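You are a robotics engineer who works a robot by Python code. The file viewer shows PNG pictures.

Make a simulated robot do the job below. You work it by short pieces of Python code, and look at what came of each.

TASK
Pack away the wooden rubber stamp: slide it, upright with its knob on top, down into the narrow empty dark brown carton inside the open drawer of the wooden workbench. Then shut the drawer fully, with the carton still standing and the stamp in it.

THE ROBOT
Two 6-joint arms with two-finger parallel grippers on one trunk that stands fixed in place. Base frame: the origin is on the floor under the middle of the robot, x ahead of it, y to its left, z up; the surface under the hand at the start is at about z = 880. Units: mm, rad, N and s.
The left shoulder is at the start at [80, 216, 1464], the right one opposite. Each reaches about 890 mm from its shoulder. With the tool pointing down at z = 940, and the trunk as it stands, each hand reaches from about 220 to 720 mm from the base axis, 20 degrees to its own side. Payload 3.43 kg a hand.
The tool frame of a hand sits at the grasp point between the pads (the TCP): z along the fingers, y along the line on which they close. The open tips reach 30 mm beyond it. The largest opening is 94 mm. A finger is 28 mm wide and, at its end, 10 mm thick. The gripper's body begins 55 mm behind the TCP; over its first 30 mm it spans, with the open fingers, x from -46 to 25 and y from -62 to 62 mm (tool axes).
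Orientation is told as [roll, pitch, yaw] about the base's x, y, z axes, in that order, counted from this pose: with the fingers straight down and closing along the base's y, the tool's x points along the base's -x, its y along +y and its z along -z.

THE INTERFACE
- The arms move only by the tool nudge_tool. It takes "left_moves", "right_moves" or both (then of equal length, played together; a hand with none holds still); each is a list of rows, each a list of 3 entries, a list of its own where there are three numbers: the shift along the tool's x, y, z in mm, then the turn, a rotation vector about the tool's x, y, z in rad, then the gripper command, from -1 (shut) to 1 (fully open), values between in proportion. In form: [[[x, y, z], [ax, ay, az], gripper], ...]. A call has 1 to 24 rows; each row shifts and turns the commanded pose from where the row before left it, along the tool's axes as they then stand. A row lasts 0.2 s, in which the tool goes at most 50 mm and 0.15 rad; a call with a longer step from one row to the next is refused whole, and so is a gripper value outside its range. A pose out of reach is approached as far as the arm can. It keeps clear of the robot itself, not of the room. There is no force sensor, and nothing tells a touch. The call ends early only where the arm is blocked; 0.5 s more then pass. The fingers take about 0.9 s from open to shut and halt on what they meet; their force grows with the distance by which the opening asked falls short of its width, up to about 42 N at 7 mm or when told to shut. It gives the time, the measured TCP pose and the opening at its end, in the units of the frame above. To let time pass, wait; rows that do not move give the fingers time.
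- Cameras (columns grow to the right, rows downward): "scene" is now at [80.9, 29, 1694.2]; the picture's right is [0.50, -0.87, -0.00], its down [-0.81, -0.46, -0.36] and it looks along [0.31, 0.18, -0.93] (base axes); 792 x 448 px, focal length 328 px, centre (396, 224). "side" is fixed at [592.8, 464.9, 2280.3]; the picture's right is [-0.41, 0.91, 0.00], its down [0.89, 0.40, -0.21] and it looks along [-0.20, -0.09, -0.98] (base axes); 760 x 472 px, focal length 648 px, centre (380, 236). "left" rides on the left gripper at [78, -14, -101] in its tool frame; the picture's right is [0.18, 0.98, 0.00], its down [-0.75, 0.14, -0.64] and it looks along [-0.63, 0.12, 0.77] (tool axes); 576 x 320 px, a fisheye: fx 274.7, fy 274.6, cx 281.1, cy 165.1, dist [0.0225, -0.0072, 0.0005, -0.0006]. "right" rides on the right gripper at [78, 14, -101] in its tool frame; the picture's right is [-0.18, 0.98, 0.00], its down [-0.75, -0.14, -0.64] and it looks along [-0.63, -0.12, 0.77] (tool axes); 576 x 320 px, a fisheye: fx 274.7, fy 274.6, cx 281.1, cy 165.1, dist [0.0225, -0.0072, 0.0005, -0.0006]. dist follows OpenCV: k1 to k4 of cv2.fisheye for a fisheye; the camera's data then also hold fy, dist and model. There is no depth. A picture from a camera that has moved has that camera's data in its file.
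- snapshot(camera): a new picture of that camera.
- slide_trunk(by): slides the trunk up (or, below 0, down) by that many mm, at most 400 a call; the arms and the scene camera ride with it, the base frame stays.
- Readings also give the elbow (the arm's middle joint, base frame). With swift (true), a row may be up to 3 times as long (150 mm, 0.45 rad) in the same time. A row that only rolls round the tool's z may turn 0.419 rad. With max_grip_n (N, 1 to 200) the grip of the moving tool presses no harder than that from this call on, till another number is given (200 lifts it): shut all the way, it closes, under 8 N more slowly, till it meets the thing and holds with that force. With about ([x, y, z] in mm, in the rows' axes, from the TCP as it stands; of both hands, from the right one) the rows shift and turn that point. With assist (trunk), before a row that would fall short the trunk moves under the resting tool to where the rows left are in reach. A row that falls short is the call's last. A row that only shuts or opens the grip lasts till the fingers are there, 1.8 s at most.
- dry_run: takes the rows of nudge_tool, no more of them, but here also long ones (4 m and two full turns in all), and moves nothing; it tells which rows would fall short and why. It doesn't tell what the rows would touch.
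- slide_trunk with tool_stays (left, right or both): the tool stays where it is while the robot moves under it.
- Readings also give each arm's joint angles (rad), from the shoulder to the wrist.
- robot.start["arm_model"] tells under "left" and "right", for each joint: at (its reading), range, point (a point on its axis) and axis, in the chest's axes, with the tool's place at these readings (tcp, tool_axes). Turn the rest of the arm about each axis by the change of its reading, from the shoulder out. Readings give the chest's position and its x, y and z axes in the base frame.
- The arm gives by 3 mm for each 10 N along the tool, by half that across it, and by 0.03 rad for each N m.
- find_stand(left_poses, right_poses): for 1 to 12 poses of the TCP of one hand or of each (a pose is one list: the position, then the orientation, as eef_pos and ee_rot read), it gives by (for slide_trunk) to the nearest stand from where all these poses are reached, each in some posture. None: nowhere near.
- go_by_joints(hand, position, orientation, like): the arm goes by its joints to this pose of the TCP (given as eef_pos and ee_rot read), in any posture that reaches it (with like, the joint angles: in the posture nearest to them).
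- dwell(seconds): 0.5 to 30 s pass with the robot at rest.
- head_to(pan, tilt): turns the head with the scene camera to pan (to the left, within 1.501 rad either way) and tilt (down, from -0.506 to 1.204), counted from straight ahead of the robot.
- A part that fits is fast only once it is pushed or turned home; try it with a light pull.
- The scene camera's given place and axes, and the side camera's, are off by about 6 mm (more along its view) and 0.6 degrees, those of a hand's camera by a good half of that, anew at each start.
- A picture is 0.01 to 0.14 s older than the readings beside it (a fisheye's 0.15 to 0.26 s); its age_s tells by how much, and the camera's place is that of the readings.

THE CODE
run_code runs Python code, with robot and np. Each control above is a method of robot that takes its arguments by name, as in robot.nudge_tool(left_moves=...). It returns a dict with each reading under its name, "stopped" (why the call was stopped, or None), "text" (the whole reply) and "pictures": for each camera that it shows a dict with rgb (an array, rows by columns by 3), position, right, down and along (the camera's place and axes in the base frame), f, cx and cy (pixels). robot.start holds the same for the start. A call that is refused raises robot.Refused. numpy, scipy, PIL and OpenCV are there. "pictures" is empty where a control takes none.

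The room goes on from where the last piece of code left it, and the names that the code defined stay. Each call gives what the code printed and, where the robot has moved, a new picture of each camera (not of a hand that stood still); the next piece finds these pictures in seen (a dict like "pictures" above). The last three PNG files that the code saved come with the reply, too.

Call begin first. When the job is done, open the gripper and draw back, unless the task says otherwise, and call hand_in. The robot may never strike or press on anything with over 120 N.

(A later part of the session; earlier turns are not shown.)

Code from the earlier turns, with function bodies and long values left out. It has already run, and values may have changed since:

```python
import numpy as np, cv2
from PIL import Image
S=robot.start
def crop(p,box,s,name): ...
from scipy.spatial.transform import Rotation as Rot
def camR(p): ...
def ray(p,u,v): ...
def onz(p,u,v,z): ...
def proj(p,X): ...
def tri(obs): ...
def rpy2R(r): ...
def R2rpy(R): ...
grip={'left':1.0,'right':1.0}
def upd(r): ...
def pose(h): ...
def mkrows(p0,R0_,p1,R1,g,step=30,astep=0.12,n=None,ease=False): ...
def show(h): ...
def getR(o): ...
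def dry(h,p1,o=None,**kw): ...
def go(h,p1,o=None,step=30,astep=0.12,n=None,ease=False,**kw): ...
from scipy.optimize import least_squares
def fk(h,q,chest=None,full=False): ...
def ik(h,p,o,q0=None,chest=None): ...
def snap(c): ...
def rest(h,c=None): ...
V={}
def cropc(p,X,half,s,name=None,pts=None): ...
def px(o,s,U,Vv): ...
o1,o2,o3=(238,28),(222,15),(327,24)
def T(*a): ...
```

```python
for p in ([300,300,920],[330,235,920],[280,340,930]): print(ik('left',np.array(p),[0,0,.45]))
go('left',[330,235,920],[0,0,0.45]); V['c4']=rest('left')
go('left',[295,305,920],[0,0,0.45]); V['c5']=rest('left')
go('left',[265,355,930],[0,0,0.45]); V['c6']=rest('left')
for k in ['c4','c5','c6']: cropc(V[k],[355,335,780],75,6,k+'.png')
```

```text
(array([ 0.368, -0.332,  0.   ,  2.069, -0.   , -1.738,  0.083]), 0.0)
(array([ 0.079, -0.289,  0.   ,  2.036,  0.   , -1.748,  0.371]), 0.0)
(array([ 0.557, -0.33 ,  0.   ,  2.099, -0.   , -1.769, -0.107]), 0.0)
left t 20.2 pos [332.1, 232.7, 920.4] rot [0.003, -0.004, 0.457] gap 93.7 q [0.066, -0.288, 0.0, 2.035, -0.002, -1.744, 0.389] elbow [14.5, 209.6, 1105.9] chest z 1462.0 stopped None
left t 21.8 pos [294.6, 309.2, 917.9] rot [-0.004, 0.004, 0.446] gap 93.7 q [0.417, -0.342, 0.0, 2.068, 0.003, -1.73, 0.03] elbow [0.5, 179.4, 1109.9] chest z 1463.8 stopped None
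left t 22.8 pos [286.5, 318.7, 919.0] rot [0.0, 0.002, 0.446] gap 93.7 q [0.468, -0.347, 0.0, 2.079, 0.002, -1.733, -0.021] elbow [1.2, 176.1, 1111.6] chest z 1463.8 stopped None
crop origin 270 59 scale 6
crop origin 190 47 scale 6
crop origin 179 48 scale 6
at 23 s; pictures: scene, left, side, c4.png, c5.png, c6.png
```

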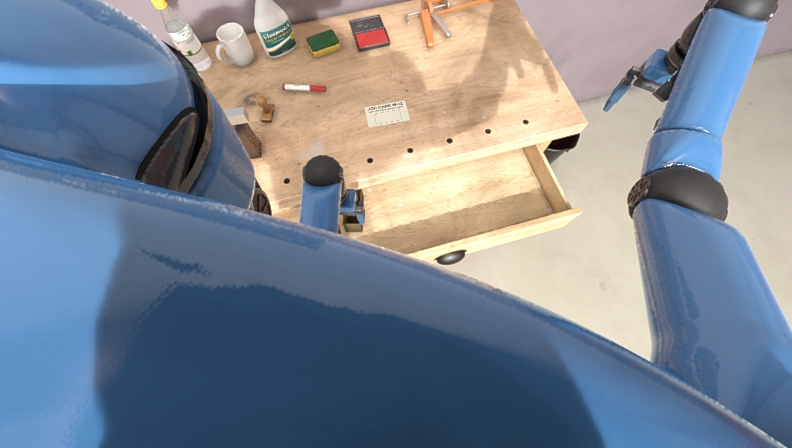

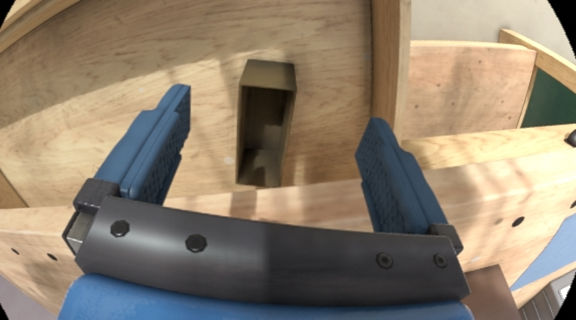

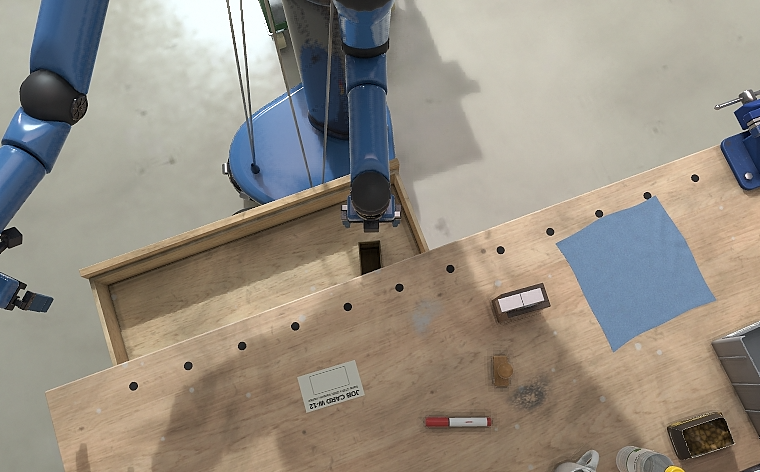

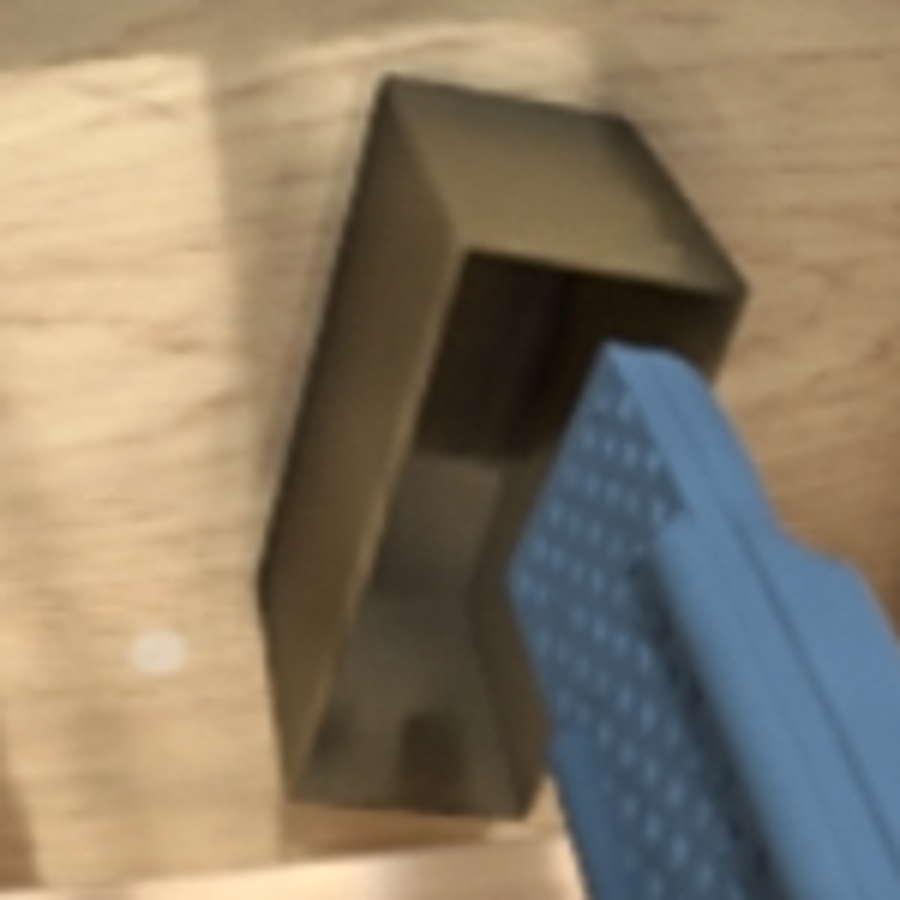

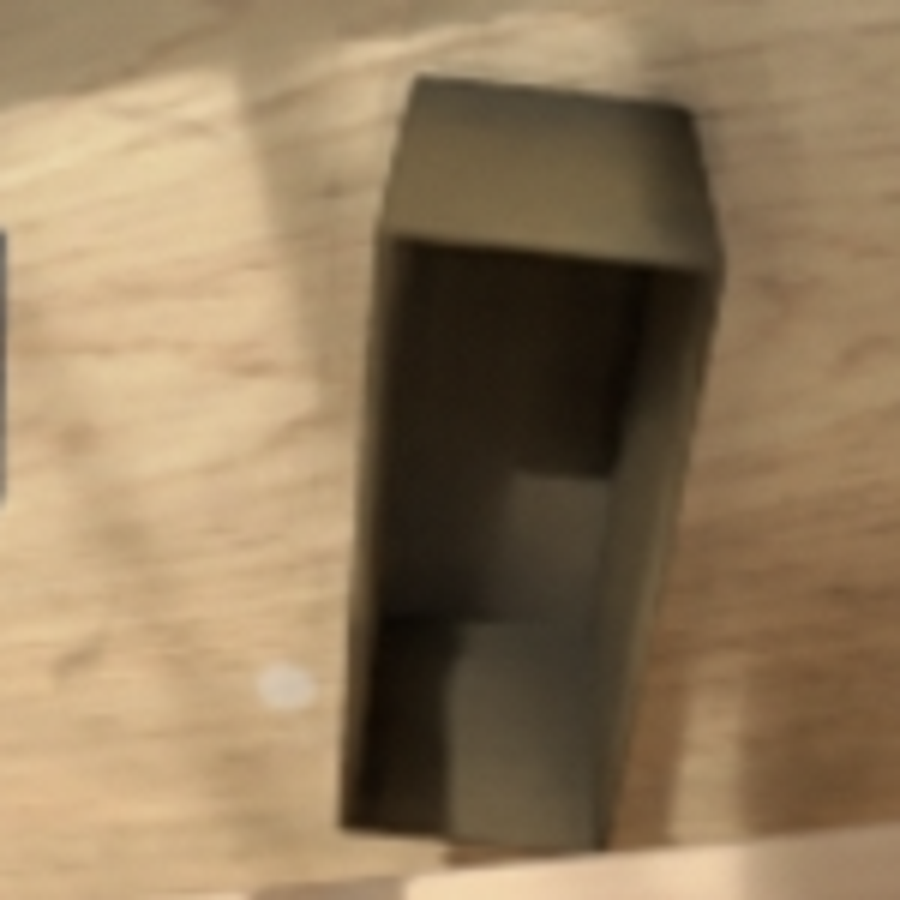

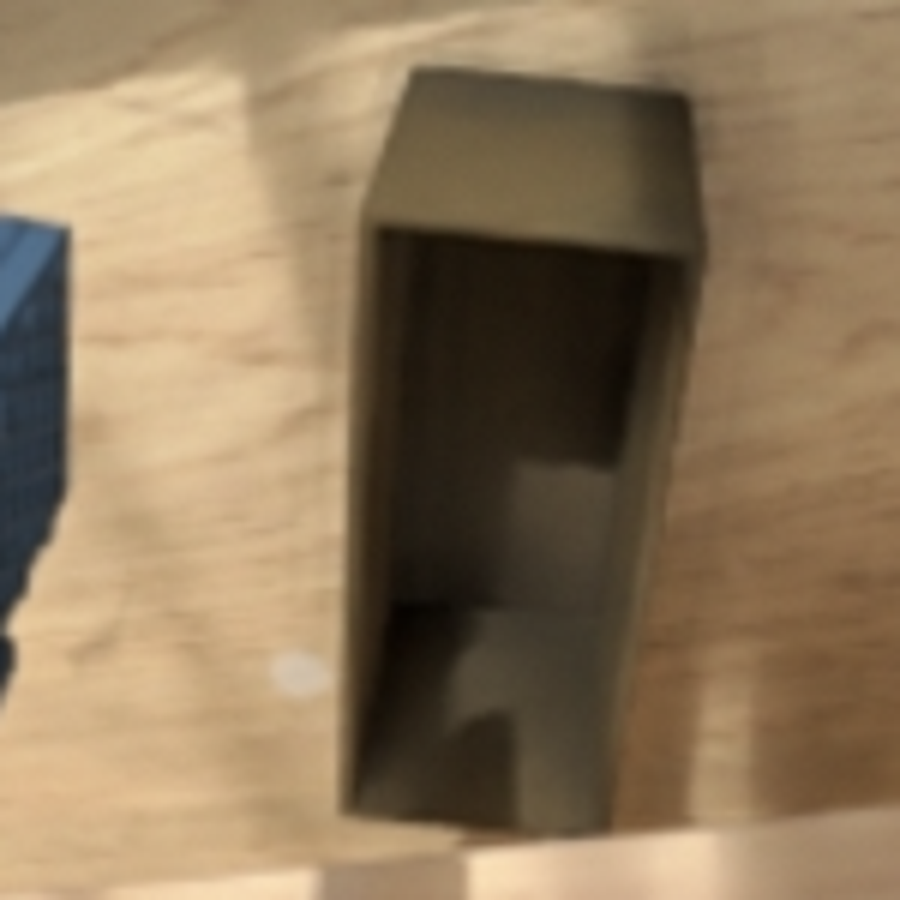

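```python
print(dry('left',[265,355,930],[0,0,.45]))
O={'c3':(292,-29),'c4':(270,59),'c5':(190,47),'c6':(179,48)}
def T2(**a): return tri([(V[k],*px(O[k],6,*uv)) for k,uv in a.items()])
print('rim near right',T2(c3=(410,255),c4=(455,235),c5=(378,222),c6=(363,212)))
print('rim near left',T2(c3=(717,338),c4=(750,287),c5=(727,262),c6=(708,248)))
print('rim far right',T2(c4=(287,800),c5=(338,829),c6=(339,813)))
print('rim far left',T2(c4=(527,820),c5=(607,850),c6=(610,835)))
print('bot near right',T2(c3=(314,197),c4=(385,73),c5=(417,74),c6=(412,67)))
print('bot near left',T2(c3=(570,255),c4=(622,114),c5=(688,105),c6=(686,93)))
print('spot',T2(c3=(84,860),c4=(157,652),c5=(286,686),c6=(298,673)))
for k in ['c3','c4','c6']:
    Image.fromarray(V[k]['rgb']).resize((1440,800),Image.BICUBIC).save(k+'f.png')
```

```text
left hand would fall short: row 1, 2 (row 1: the arm would meet the robot's body; short by 22.0 mm and 0.0 rad; no clear posture reaches the last pose from here; it does with the tool turned by [-0.244, 0.087, 0.0] rad about the base axes; with assist the robot looks for a place from which the rows are in reach)
rim near right (array([321.467, 299.416, 792.343]), [0.2, 0.2, 0.7, 0.7])
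rim near left (array([296.593, 345.088, 791.25 ]), [0.1, 0.1, 0.8, 0.9])
rim far right (array([427.945, 358.708, 794.247]), [0.1, 1.1, 1.0])
rim far left (array([405.018, 405.786, 790.694]), [0.5, 0.7, 1.1])
bot near right (array([320.922, 299.544, 722.861]), [0.5, 0.5, 0.9, 1.1])
bot near left (array([296.189, 343.866, 721.366]), [0.8, 0.8, 0.9, 0.9])
spot (array([459.764, 355.367, 722.044]), [0.1, 0.1, 1.2, 1.2])
at 23 s; pictures: scene, side, c3f.png, c4f.png, c6f.png
```

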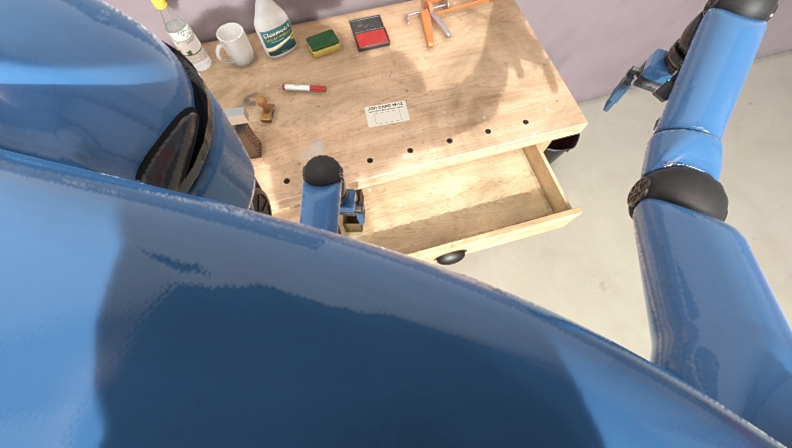

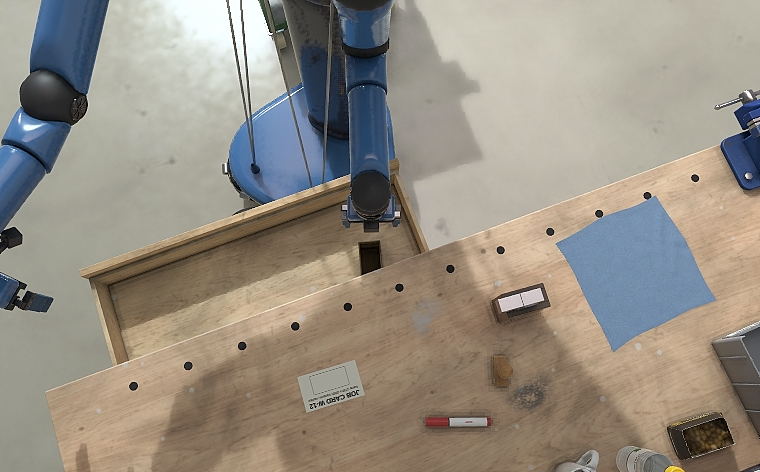

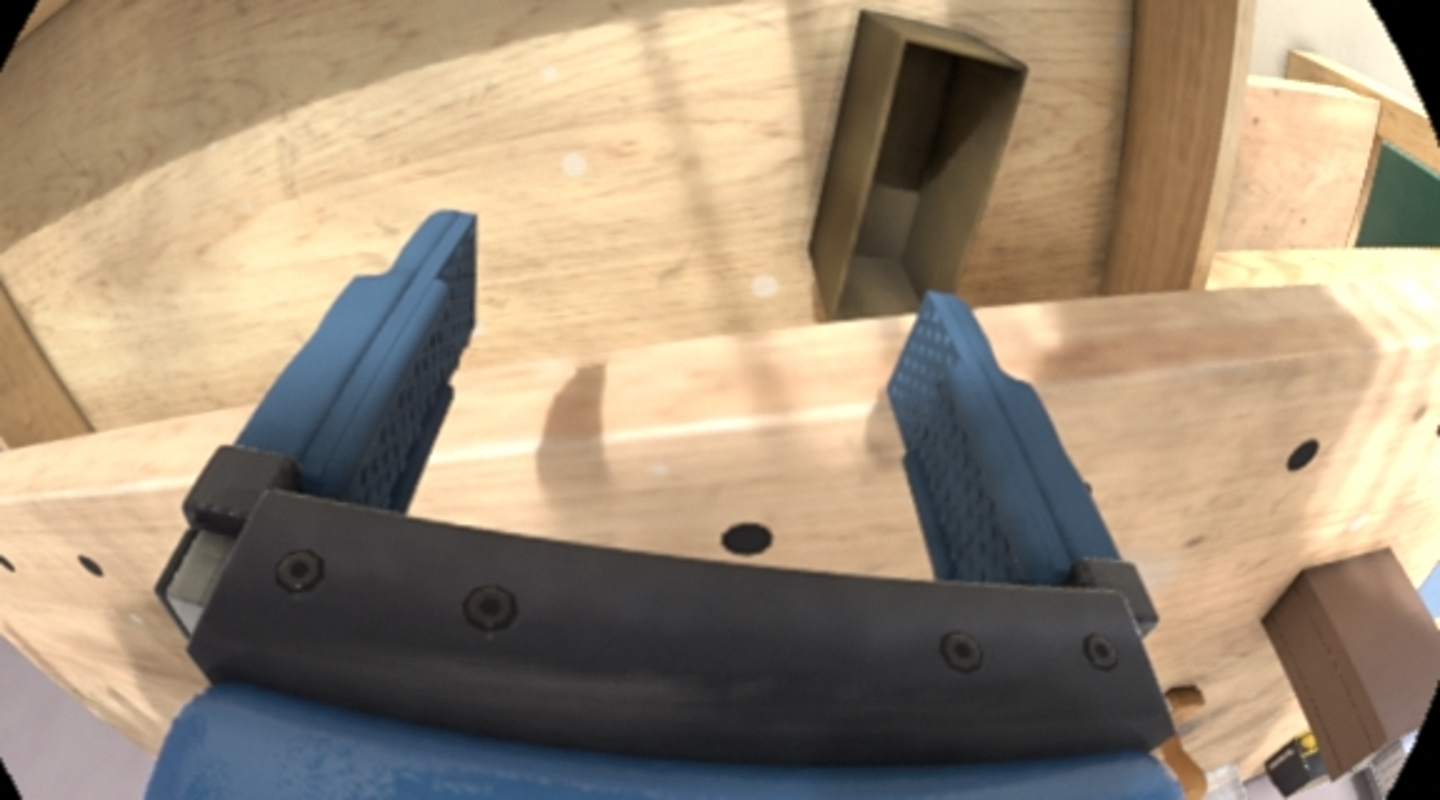

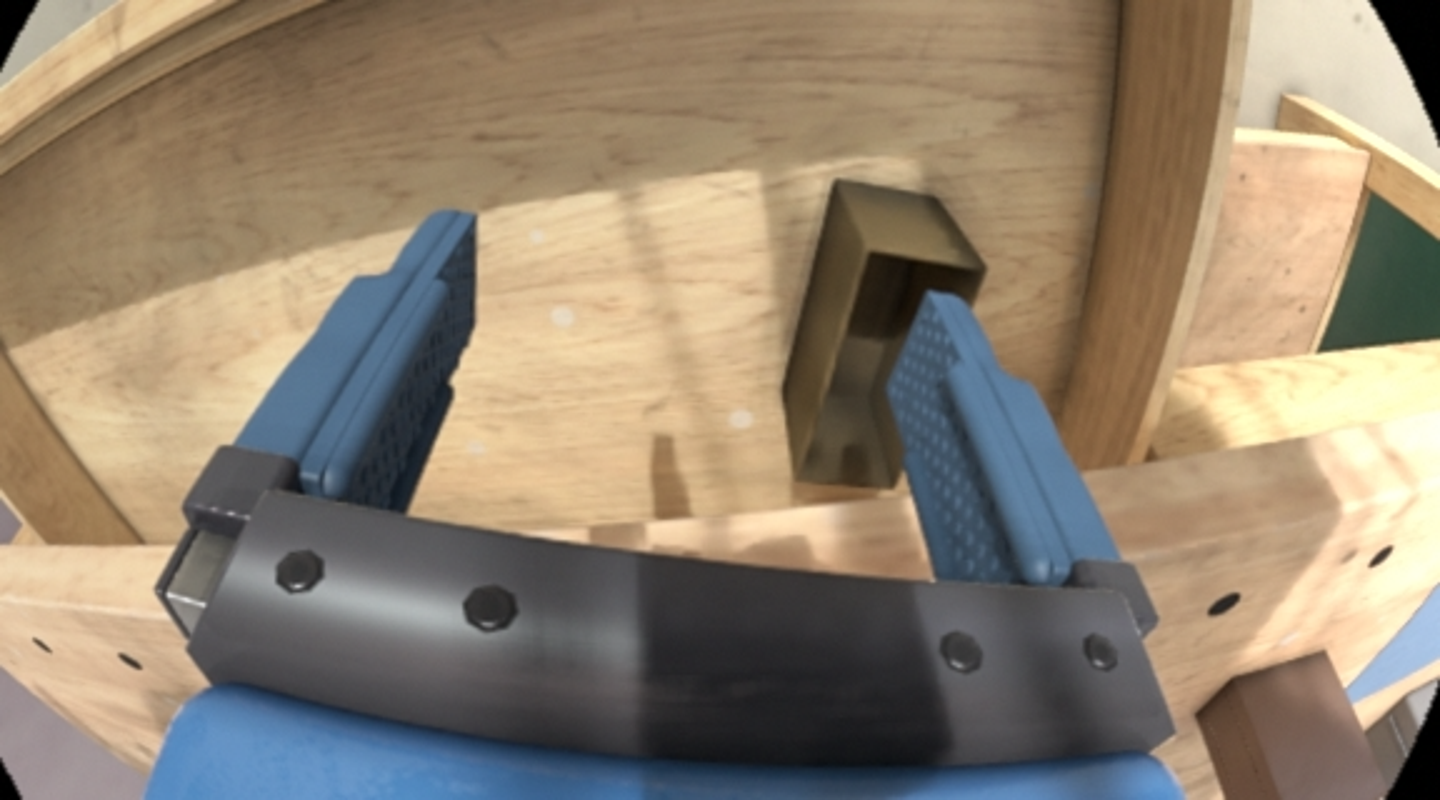

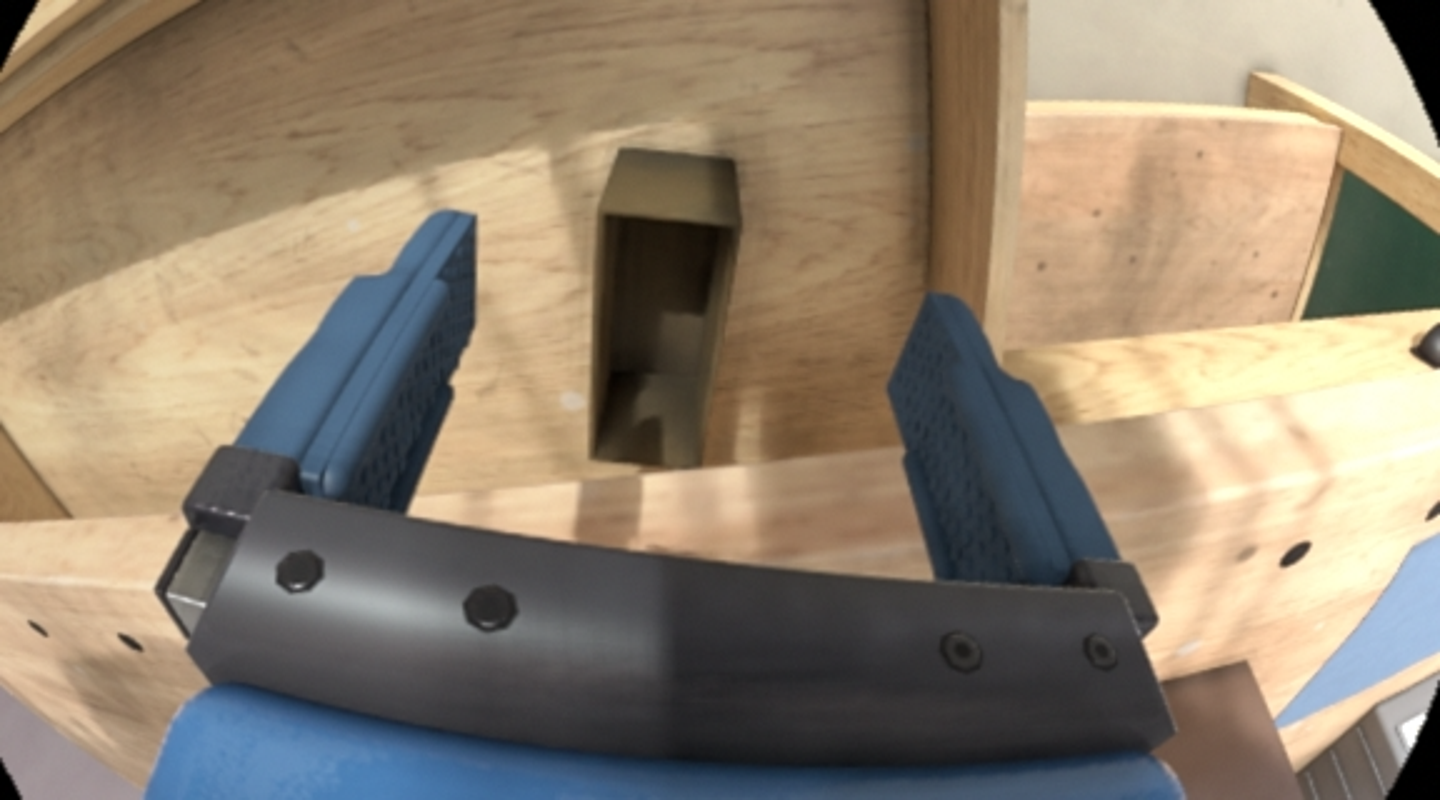

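```python
# bench edge: top front edge seen in c3 (scale 2.5), holes for height
def f25(U,Vv): return U/2.5,Vv/2.5
print('hole',tri([(V['c3'],*f25(1302,454)),(V['c4'],*f25(1381,555)),(V['c6'],*f25(1295,554))]))
print('hole',tri([(V['c3'],*f25(1302,454)),(V['c4'],*f25(1224,603)),(V['c6'],*f25(1295,554))]))
for uv in [(480,452),(600,437),(830,413),(1100,378),(1300,362),(100,492)]:
    X=onz(V['c3'],*f25(*uv),880); print('top edge',X,X[0]+X[1])
for k,uvs in dict(c3=[(480,375),(700,335),(1100,297)],c4=[(560,529),(800,508),(1100,469)],c6=[(450,492),(800,458),(1100,424)]).items():
    for uv in uvs:
        print(k,[ (z,round(float(onz(V[k],*f25(*uv),z)[:2].sum()))) for z in (825,835,845)])
def Rgr(yaw,phi):
    # closing axis (tool y) along heading 'yaw'; leaned by phi so that the wrist goes back along -heading
    a=np.array([np.cos(yaw),np.sin(yaw),0]); up=np.array([0,0,1.])
    y=a*np.cos(phi)+up*np.sin(phi); z=a*np.sin(phi)-up*np.cos(phi)
    return np.array([np.cross(y,z),y,z]).T
for phi in (20,25):
  Rg=Rgr(np.radians(29),np.radians(phi)); print(phi,R2rpy(Rg))
  for cz in (1463,1505):
    for z in (792,860,930,980):
        p=np.array([341,340,z])-20*Rg[:,2]
        q,e=ik('left',p,Rg,chest=[0,0,cz]); print(cz,z,q,e,fk('left',q,[0,0,cz],True)[2][3])
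```

```text
hole (array([255.773, 505.898, 909.975]), [57.7, 22.2, 35.8])
hole (array([279.066, 455.423, 923.44 ]), [36.2, 25.1, 60.0])
top edge [499.447 253.03  880.   ] 752.4773179897692
top edge [469.657 281.994 880.   ] 751.6505732444489
top edge [419.831 333.411 880.   ] 753.2422681077901
top edge [355.219 396.701 880.   ] 751.9201258039512
top edge [291.647 466.558 880.   ] 758.2046032340925
top edge [648.442 103.125 880.   ] 751.5668898420132
c3 [(825, 762), (835, 753), (845, 743)]
c3 [(825, 756), (835, 747), (845, 738)]
c3 [(825, 760), (835, 750), (845, 741)]
c4 [(825, 764), (835, 748), (845, 732)]
c4 [(825, 765), (835, 749), (845, 733)]
c4 [(825, 766), (835, 750), (845, 734)]
c6 [(825, 761), (835, 747), (845, 734)]
c6 [(825, 763), (835, 749), (845, 735)]
c6 [(825, 766), (835, 752), (845, 738)]
20 [ 0.349 -0.    -1.065]
1463 792 [ 0.422 -0.348  0.     1.694 -0.034 -1.    -1.473] 0.0 [  -1.296  179.167 1109.862]
1463 860 [ 0.422 -0.391  0.     1.944 -0.031 -1.205 -1.481] 0.0 [ -15.324  172.868 1114.076]
1463 930 [ 0.422 -0.396  0.     2.167 -0.029 -1.423 -1.488] 0.0 [ -16.901  172.162 1114.595]
1463 980 [ 0.422 -0.371  0.     2.308 -0.029 -1.59  -1.492] 0.0 [  -8.79   175.807 1112.023]
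1505 792 [ 0.422 -0.301  0.     1.518 -0.038 -0.869 -1.468] 0.0 [  13.66   185.884 1148.153]
1505 860 [ 0.422 -0.369  0.     1.794 -0.033 -1.078 -1.476] 0.0 [  -8.082  176.119 1153.811]
1505 930 [ 0.422 -0.398  0.     2.037 -0.03  -1.291 -1.484] 0.0 [ -17.592  171.85  1156.826]
1505 980 [ 0.422 -0.394  0.     2.19  -0.029 -1.449 -1.488] 0.0 [ -16.169  172.491 1156.353]
25 [ 0.436 -0.    -1.065]
1463 792 [ 0.415 -0.387  0.     1.696 -0.051 -0.876 -1.455] 0.0 [ -14.251  174.225 1113.624]
1463 860 [ 0.414 -0.438  0.     1.95  -0.044 -1.078 -1.467] 0.0 [ -30.386  167.131 1119.277]
1463 930 [ 0.414 -0.451  0.     2.178 -0.04  -1.293 -1.476] 0.0 [ -34.564  165.297 1120.904]
1463 980 [ 0.414 -0.432  0.     2.324 -0.039 -1.458 -1.483] 0.0 [ -28.636  167.907 1118.615]
1505 792 [ 0.415 -0.337  0.     1.517 -0.057 -0.747 -1.446] 0.0 [   1.894  181.325 1150.934]
1505 860 [ 0.415 -0.411  0.     1.798 -0.048 -0.953 -1.46 ] 0.0 [ -21.807  170.903 1158.149]
1505 930 [ 0.414 -0.448  0.     2.045 -0.042 -1.163 -1.471] 0.0 [ -33.632  165.705 1162.535]
1505 980 [ 0.414 -0.45   0.     2.202 -0.04  -1.318 -1.478] 0.0 [ -34.164  165.474 1162.745]
at 23 s; pictures: none, as the robot has not moved
```

```python
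def go(h,p1,o=None,step=30,astep=0.12,n=None,ease=False,quiet=False,**kw):
    p0,Rr=pose(h); R1=Rr if o is None else getR(o); p1=np.array(p1,float)
    rows=mkrows(p0,Rr,p1,R1,grip[h],step,astep,n,ease)
    if len(rows)<=24:
        t=robot.dry_run(**{h+'_moves':rows})['text']
        if 'would fall short' in t and 'no row' not in t: raise RuntimeError(t)
    for i in range(0,len(rows),24):
        r=upd(robot.nudge_tool(**{h+'_moves':rows[i:i+24]},**kw))
        if r['stopped']: show(h); raise RuntimeError(r['text'])
    p,Rn=pose(h); e=np.linalg.norm(p-p1); ea=np.linalg.norm(Rot.from_matrix(Rn.T@R1).as_rotvec())
    if not quiet: show(h); print('   err',round(e,1),round(ea,3))
    if e>10 or ea>0.05: raise RuntimeError('short: '+r['text'])
    return r
print(dry('left',[340,290,950],[0,0,.45]))
print(ik('left',np.array([505,615,965]),[0,-.5,2.04]))
```

```text
every row is in reach
(array([ 0.587,  0.646,  0.   ,  0.876, -0.499, -1.472,  1.491]), 0.0)
at 23 s; pictures: scene, side
```

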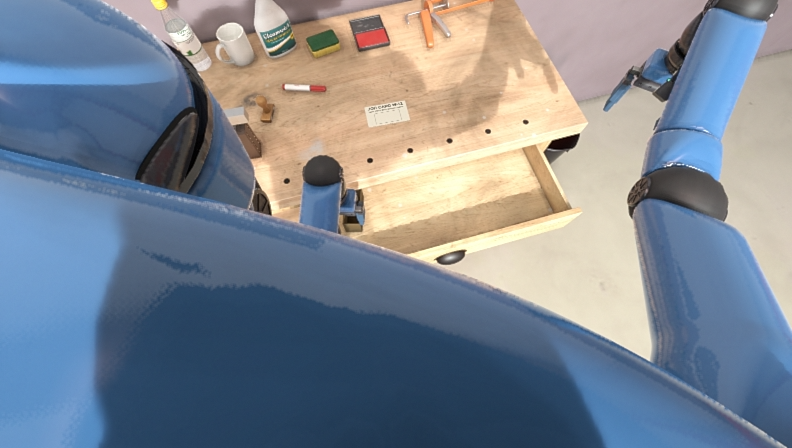

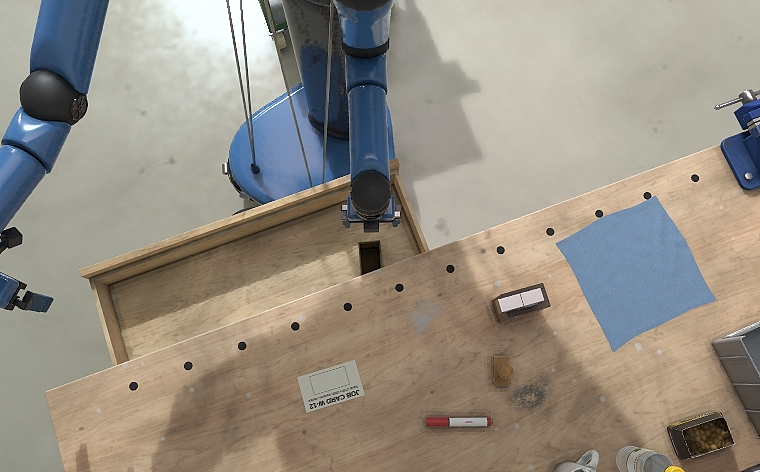

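```python
go('left',[340,290,950],[0,0,.45])
go('left',[480,430,1020],[0,0,.8])
go('left',[530,560,1020],[0,-.4,2.04])
go('left',[505,615,965],[0,-.5,2.04])
V['s4']=rest('left')
cropc(V['s4'],[465,700,925],65,7,'s4.png')
```

```text
left t 24.5 pos [339.5, 289.4, 951.9] rot [0.002, 0.003, 0.446] gap 93.7 q [0.279, -0.222, 0.0, 2.084, 0.0, -1.864, 0.168] elbow [39.5, 204.1, 1100.4] chest z 1463.8 stopped None
   err 2.1 0.005
left t 26.6 pos [480.4, 430.6, 1020.1] rot [-0.01, 0.001, 0.808] gap 93.7 q [0.499, 0.318, 0.0, 1.672, 0.01, -1.99, 0.314] elbow [210.2, 287.3, 1131.1] chest z 1463.8 stopped None
   err 0.7 0.013
left t 29.3 pos [529.3, 560.4, 1021.6] rot [-0.001, -0.409, 2.041] gap 93.7 q [0.511, 0.611, 0.0, 1.141, -0.412, -1.721, 1.459] elbow [286.0, 329.5, 1186.1] chest z 1463.8 stopped None
   err 1.8 0.009
left t 30.4 pos [506.6, 614.7, 961.7] rot [0.005, -0.494, 2.038] gap 93.7 q [0.586, 0.653, 0.0, 0.862, -0.494, -1.471, 1.492] elbow [288.2, 353.8, 1202.2] chest z 1463.8 stopped None
   err 3.7 0.007
crop origin 200 95 scale 7
at 31 s; pictures: scene, left, side, s4.png
```

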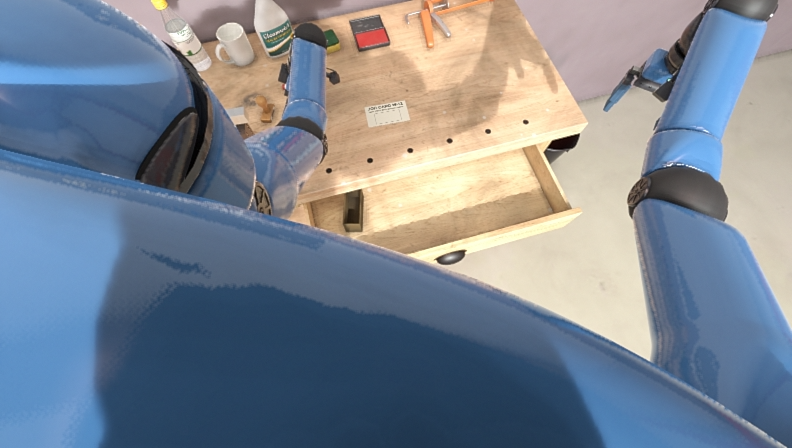

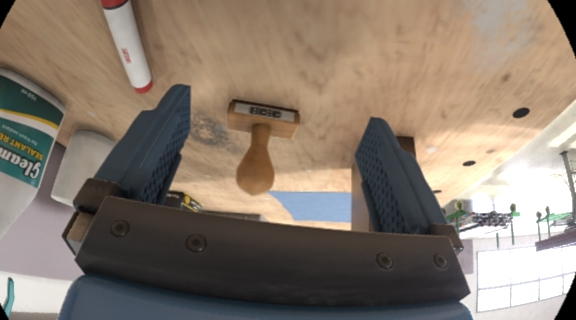

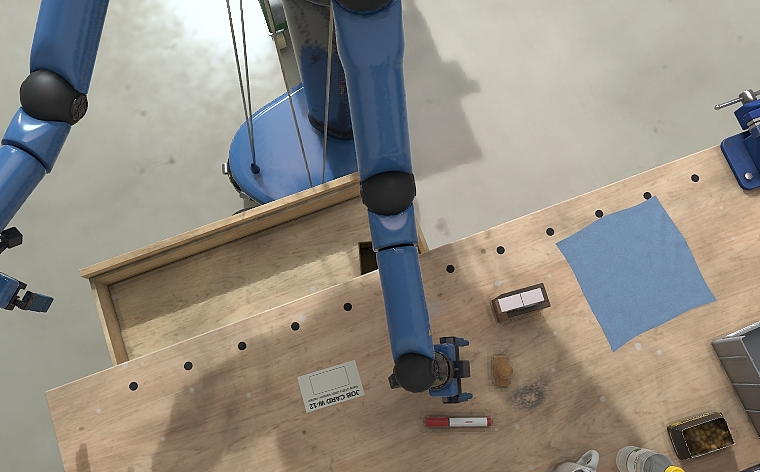

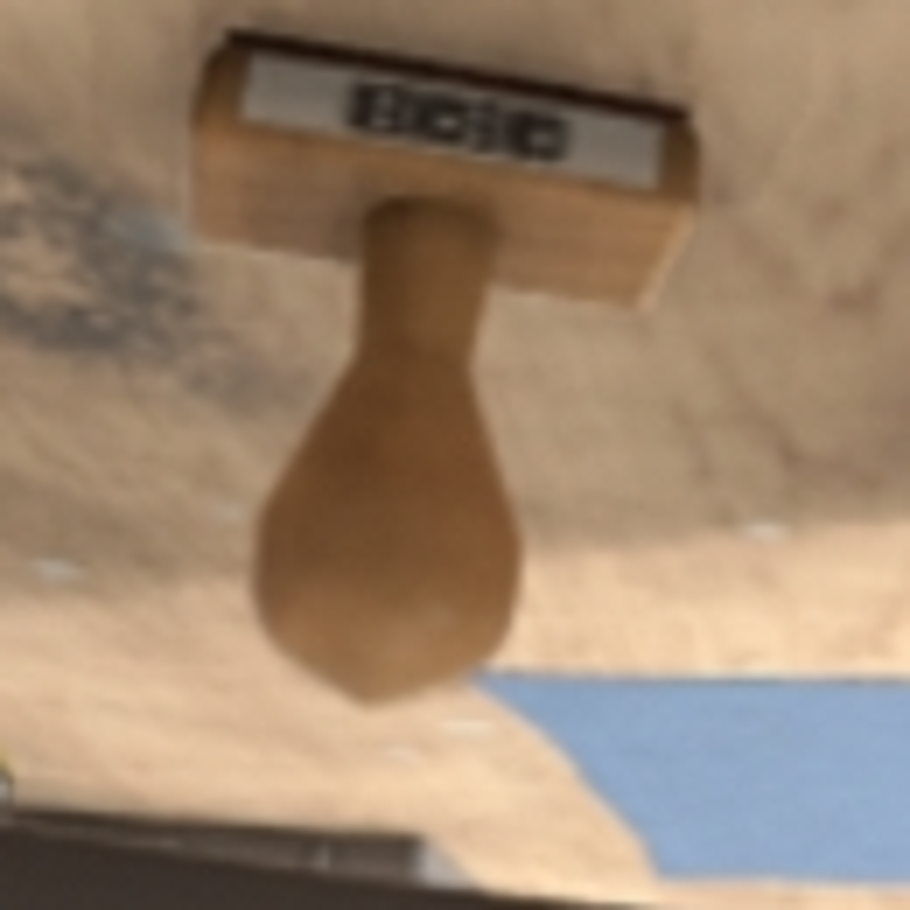

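```python
o4=(200,95); p=V['s4']
print('knob',tri([(V['s1'],*px(o1,7,526,540)),(V['s2'],*px(o2,7,547,570)),(V['s3'],*px(o3,7,622,587)),(p,*px(o4,7,388,562))]))
K=np.array([465,700,948.]); n=K-p['position']; n[2]=0; n/=np.linalg.norm(n); a=np.array([n[1],-n[0],0])
def onplane(p,u,v,X0,n):
    d=ray(p,u,v); o=np.array(p['position']); return o+d*((X0-o)@n)/(d@n)
for uv in [(368,707),(270,640),(505,650),(252,580),(523,555),(260,525),(356,355),(472,370),(366,220),(497,235)]:
    X=onplane(p,*px(o4,7,*uv),K,n); print(uv,round((X-K)@a,1),round(X[2],1))
for uv in [(228,33),(690,108)]: print('rubber',onz(p,*px(o4,7,*uv),880))
for uv in [(195,120),(697,205),(192,238),(642,307)]: print('top',onz(p,*px(o4,7,*uv),902))
# finger shape in tool frame
Pp,Rp=pose('left')
def tool_on(p,u,v,axis,val):
    d=Rp.T@ray(p,u,v); o=Rp.T@(p['position']-Pp); return o+d*(val-o[axis])/d[axis]
print('cam in tool',Rp.T@(p['position']-Pp))
for uv in [(476,213),(475,328),(447,282),(452,385)]: print('-y finger inner',tool_on(p,*f25(*uv),1,-47))
for uv in [(928,292),(888,385),(958,365),(905,458)]: print('+y finger inner',tool_on(p,*f25(*uv),1,47))
for uv in [(476,213),(437,212),(385,275),(355,278),(235,447)]: print('-y finger side',tool_on(p,*f25(*uv),0,12))
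Image.fromarray(p['rgb']).rotate(180).resize((1440,800),Image.BICUBIC).save('a.png')
```

```text
knob (array([467.492, 704.078, 939.419]), [1.5, 1.1, 2.8, 1.8])
(368, 707) 6.2 957.4
(270, 640) 18.3 950.9
(505, 650) -8.7 948.9
(252, 580) 21.3 943.9
(523, 555) -9.7 937.0
(260, 525) 21.3 937.1
(356, 355) 12.9 913.8
(472, 370) -1.3 914.0
(366, 220) 14.2 894.9
(497, 235) -2.4 894.9
rubber [502.082 702.962 880.   ]
rubber [450.069 677.402 880.   ]
top [508.689 690.15  902.   ]
top [456.939 665.989 902.   ]
top [496.751 714.983 902.   ]
top [445.926 689.983 902.   ]
cam in tool [  77.262  -14.913 -101.2  ]
-y finger inner [ 22.479 -47.     13.451]
-y finger inner [ -3.191 -47.     13.283]
-y finger inner [ 17.644 -47.     -4.218]
-y finger inner [ -4.874 -47.     -3.653]
+y finger inner [15.703 47.    26.252]
+y finger inner [-10.827  47.     26.546]
+y finger inner [13.909 47.     1.383]
+y finger inner [-13.365  47.      3.795]
-y finger side [ 12.    -53.138  35.382]
-y finger side [ 12.    -61.697  33.655]
-y finger side [ 12.    -62.349   4.75 ]
-y finger side [ 12.    -67.6     2.483]
-y finger side [ 12.    -67.226 -43.336]
at 31 s; pictures: a.png
```

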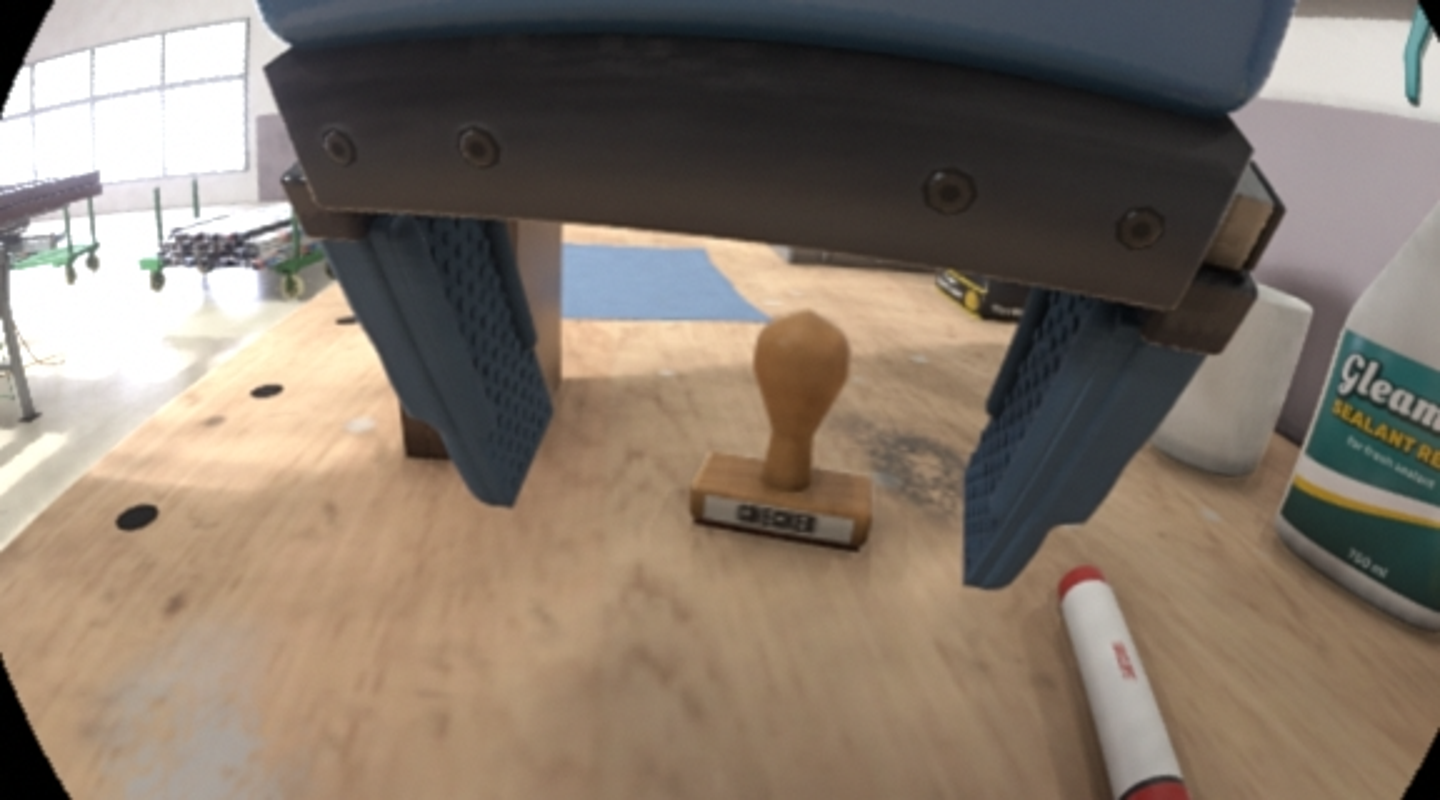

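```python
def rest(h,c=None):
    upd(robot.dwell(seconds=0.6)); p=dict(snap(c or h)); p['tcp']=pose(h); return p
V['s4']['tcp']=pose('left')
go('left',[510,600,1020],[0,-.1,2.04]); V['k1']=rest('left')
go('left',[580,470,990],[0,0,2.04]); V['k2']=rest('left')
go('left',[560,480,990],[0,-0.2,0.5]); V['k3']=rest('left')
go('left',[560,500,990],[0,0,-1.1]); V['k4']=rest('left')
go('left',[520,540,1000],[0.35,0,-1.1]); V['k5']=rest('left')
go('left',[480,660,1040],[0.2,0,-1.1]); V['k6']=rest('left')
Image.fromarray(np.vstack([np.hstack([V['k%d'%(i+j)]['rgb'] for j in (0,1)]) for i in (1,3,5)])).save('a.png')
for k in ['k1','k2','k3','k4','k5','k6']:
    P,R=V[k]['tcp']; print(R.T@(V[k]['position']-P), Rot.from_matrix(R.T@camR(V[k])).as_rotvec())
```

```text
left t 32.0 pos [507.7, 599.6, 1021.6] rot [-0.006, -0.1, 2.039] gap 93.7 q [0.698, 0.653, 0.0, 1.121, -0.096, -1.744, 1.323] elbow [269.2, 373.2, 1198.4] chest z 1463.8 stopped None
   err 2.8 0.006
left t 34.4 pos [579.4, 470.7, 990.6] rot [0.002, -0.002, 2.04] gap 93.7 q [0.471, 0.623, 0.0, 1.08, -0.002, -1.703, 1.567] elbow [293.9, 325.9, 1188.6] chest z 1463.8 stopped None
   err 1.1 0.003
left t 38.0 pos [561.9, 479.8, 989.7] rot [0.004, -0.201, 0.494] gap 93.7 q [0.501, 0.449, 0.0, 1.36, -0.003, -1.606, -0.007] elbow [245.8, 308.1, 1154.5] chest z 1463.8 stopped None
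   err 1.9 0.007
left t 42.0 pos [560.2, 501.3, 989.3] rot [-0.001, -0.004, -1.102] gap 93.7 q [0.538, 0.611, 0.0, 1.096, 0.003, -1.709, -1.641] elbow [284.7, 339.2, 1189.1] chest z 1463.8 stopped None
   err 1.5 0.005
left t 43.6 pos [517.9, 539.2, 999.4] rot [0.353, 0.001, -1.098] gap 93.7 q [0.658, 0.353, 0.0, 1.513, 0.063, -1.518, -1.749] elbow [206.9, 312.2, 1137.0] chest z 1463.8 stopped None
   err 2.3 0.004
left t 45.7 pos [480.7, 659.1, 1039.4] rot [0.2, -0.005, -1.103] gap 93.7 q [0.864, 0.632, 0.0, 1.204, 0.082, -1.653, -1.95] elbow [235.4, 402.0, 1197.3] chest z 1463.8 stopped None
   err 1.3 0.006
[  77.664  -13.707 -101.494] [-0.579 -0.482  1.325]
[  76.222  -14.757 -101.182] [-0.579 -0.483  1.324]
[ 77.679 -14.395 -99.76 ] [-0.58  -0.481  1.323]
[  77.427  -15.122 -101.98 ] [-0.582 -0.482  1.327]
[  75.89   -14.103 -101.378] [-0.58  -0.483  1.325]
[  76.448  -13.805 -100.666] [-0.578 -0.481  1.323]
at 46 s; pictures: scene, left, side, a.png
```

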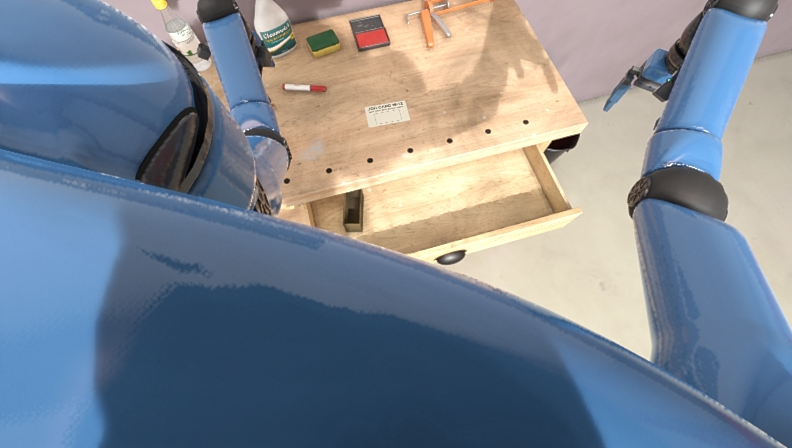

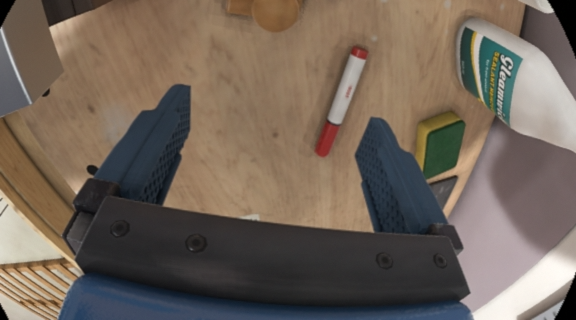

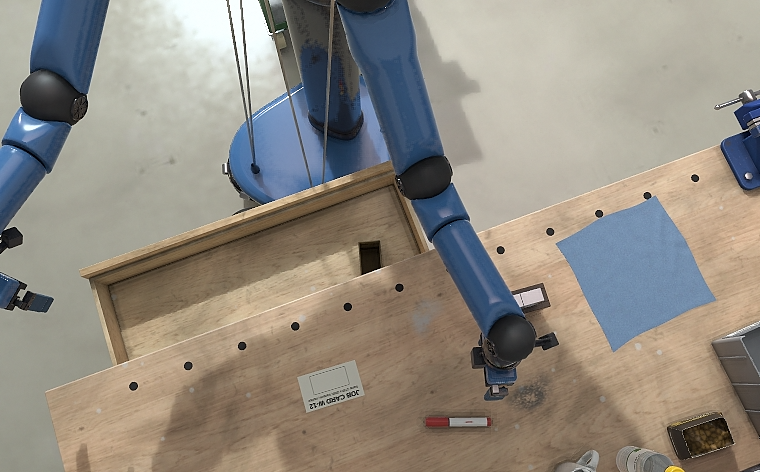

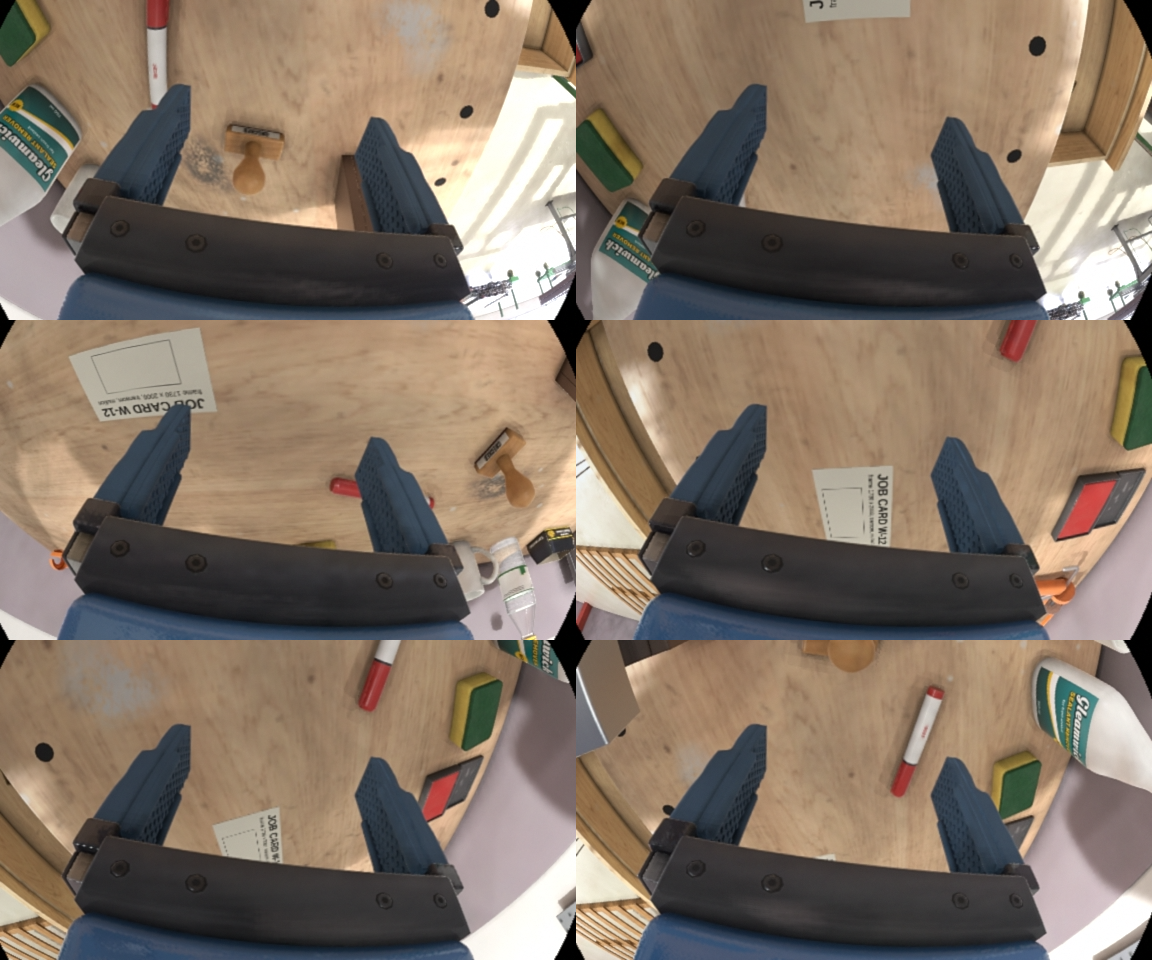

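```python
V['st']=S['pictures']['left']
mask=np.ones((320,576),np.uint8)
cv2.fillPoly(mask,[np.array([(0,320),(50,320),(58,230),(70,185),(135,108),(170,78),(196,80),(196,140),(172,198),(366,222),(350,155),(368,110),(392,115),(420,152),(468,225),(478,320)])],0)
cv2.fillPoly(mask,[np.array([(50,225),(470,235),(480,320),(40,320)])],0)
yy,xx=np.mgrid[:320,:576]; mask[np.hypot(xx-281,yy-165)>295]=0
X0,Y0,W=250,200,650
gx,gy=np.meshgrid(np.arange(W)+X0,np.arange(W)+Y0)
def rect(p,z=880,m=mask):
    uv=proj(p,np.c_[gx.ravel(),gy.ravel(),np.full(W*W,z)]).astype(np.float32).reshape(W,W,2)-0.5
    g=cv2.remap(cv2.cvtColor(p['rgb'],cv2.COLOR_RGB2GRAY).astype(np.float32),uv[...,0],uv[...,1],cv2.INTER_CUBIC)
    mm=cv2.remap(m,uv[...,0],uv[...,1],cv2.INTER_NEAREST)
    d=np.hypot(gx-p['position'][0],gy-p['position'][1])
    mm=mm*((gx+gy)>765)*((gx+gy)<1330)*(d<1.6*(p['position'][2]-z))
    g=np.log(g.clip(5,None)); g=cv2.GaussianBlur(g,(0,0),1.0)-cv2.GaussianBlur(g,(0,0),5)
    return g,mm.astype(np.uint8)
keys=['s1','s2','s3','s4','k1','k2','k3','k4','k5','k6','c1']
RC={k:rect(V[k]) for k in keys}
M=[];h=18;sr=14
for i,ka in enumerate(keys):
    ga,ma=RC[ka]; ea=cv2.erode(ma,np.ones((2*h+7,2*h+7),np.uint8),borderValue=0)
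    for kb in keys[i+1:]:
        gb,mb=RC[kb]; eb=cv2.erode(mb,np.ones((2*h+15,2*h+15),np.uint8),borderValue=0)
        for y in range(h+sr,W-h-sr,18):
            for x in range(h+sr,W-h-sr,18):
                if not(ea[y,x] and eb[y,x]): continue
                if np.hypot(x+X0-465,y+Y0-700)<60: continue
                c=cv2.matchTemplate(gb[y-h-sr:y+h+sr+1,x-h-sr:x+h+sr+1],ga[y-h:y+h+1,x-h:x+h+1],cv2.TM_CCOEFF_NORMED)
                j,l=np.unravel_index(c.argmax(),c.shape)
                if c[j,l]<0.7 or min(j,l)==0 or max(j,l)==2*sr: continue
                cxx=c[j,l-1]-2*c[j,l]+c[j,l+1]; cyy=c[j-1,l]-2*c[j,l]+c[j+1,l]; cxy=(c[j+1,l+1]+c[j-1,l-1]-c[j+1,l-1]-c[j-1,l+1])/4
                H=np.array([[cxx,cxy],[cxy,cyy]])
                if np.linalg.eigvalsh(H).max()>-0.025: continue
                dd=-np.linalg.solve(H,[(c[j,l+1]-c[j,l-1])/2,(c[j+1,l]-c[j-1,l])/2])
                A=np.array([x+X0,y+Y0,880.]); B=A+[l-sr+dd[0],j-sr+dd[1],0]
                M.append((ka,kb,A,B))
print(len(M))
from collections import Counter
print(Counter((m[0],m[1]) for m in M))
Ra=np.array([camR(V[m[0]]) for m in M]); Rb=np.array([camR(V[m[1]]) for m in M])
Pa=np.array([V[m[0]]['position'] for m in M]); Pb=np.array([V[m[1]]['position'] for m in M])
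da=np.einsum('nji,nj->ni',Ra,np.array([m[2] for m in M])-Pa); db=np.einsum('nji,nj->ni',Rb,np.array([m[3] for m in M])-Pb)
def hit(R,P,d,x):
    o=P+R@x[:3]; dd=np.einsum('nij,nj->ni',R,d@Rot.from_rotvec(x[3:6]).as_matrix().T)
    return o+dd*((880+x[6]-o[:,2])/dd[:,2])[:,None]
def res(x): return np.r_[(hit(Ra,Pa,da,x)-hit(Rb,Pb,db,x))[:,:2].ravel(),x[:3]/3,x[3:6]/0.006,x[6]/3]
sol=least_squares(res,np.zeros(7),loss='soft_l1',f_scale=0.5,x_scale=[1,1,1,.003,.003,.003,1])
print(sol.x[:3],np.degrees(sol.x[3:6]),sol.x[6],'median',np.median(abs(res(np.zeros(7)))),'->',np.median(abs(sol.fun)))
```

```text
1275
Counter({('s1', 's3'): 87, ('s1', 's2'): 63, ('s1', 'k3'): 53, ('s2', 'k5'): 49, ('s1', 'k5'): 48, ('s2', 's3'): 48, ('s2', 'k3'): 44, ('s1', 'k4'): 42, ('k4', 'k5'): 42, ('k3', 'k5'): 41, ('s2', 'k6'): 39, ('k3', 'k6'): 39, ('s3', 'k5'): 36, ('k5', 'k6'): 34, ('s1', 'k6'): 33, ('s3', 'k6'): 32, ('k2', 'k5'): 32, ('k2', 'k3'): 31, ('k2', 'k6'): 29, ('s4', 'k1'): 28, ('k3', 'k4'): 28, ('s1', 'k2'): 26, ('k2', 'k4'): 26, ('s3', 'k3'): 25, ('k1', 'k6'): 25, ('s2', 'k2'): 24, ('s2', 'k4'): 24, ('s3', 'k4'): 24, ('k1', 'k3'): 24, ('k4', 'k6'): 21, ('s1', 'k1'): 20, ('k2', 'c1'): 20, ('k1', 'c1'): 19, ('s3', 'k1'): 17, ('k4', 'c1'): 16, ('s3', 'k2'): 14, ('s4', 'k3'): 14, ('k6', 'c1'): 14, ('s1', 's4'): 10, ('s4', 'k6'): 9, ('s3', 's4'): 7, ('s2', 'k1'): 6, ('k5', 'c1'): 4, ('s2', 's4'): 3, ('k1', 'k5'): 3, ('s1', 'c1'): 1, ('k1', 'k2'): 1})
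[ 1.176 -2.973  7.085] [-0.193  0.009 -0.207] -2.976766645457193 median 2.035989597439766 -> 0.6146428388936442
at 46 s; pictures: none, as the robot has not moved
```

```python
a=Image.fromarray(V['c3']['rgb']).crop((150,70,210,170)).resize((600,1000),Image.BICUBIC)
b=Image.fromarray(V['c3']['rgb']).crop((340,100,400,200)).resize((600,1000),Image.BICUBIC)
Image.fromarray(np.hstack([a,b])).save('a.png')
a=Image.fromarray(V['k2']['rgb']).crop((150,70,210,170)).resize((600,1000),Image.BICUBIC)
b=Image.fromarray(V['k2']['rgb']).crop((340,100,400,200)).resize((600,1000),Image.BICUBIC)
Image.fromarray(np.hstack([a,b])).save('b.png')
```

```text
at 46 s; pictures: a.png, b.png
```

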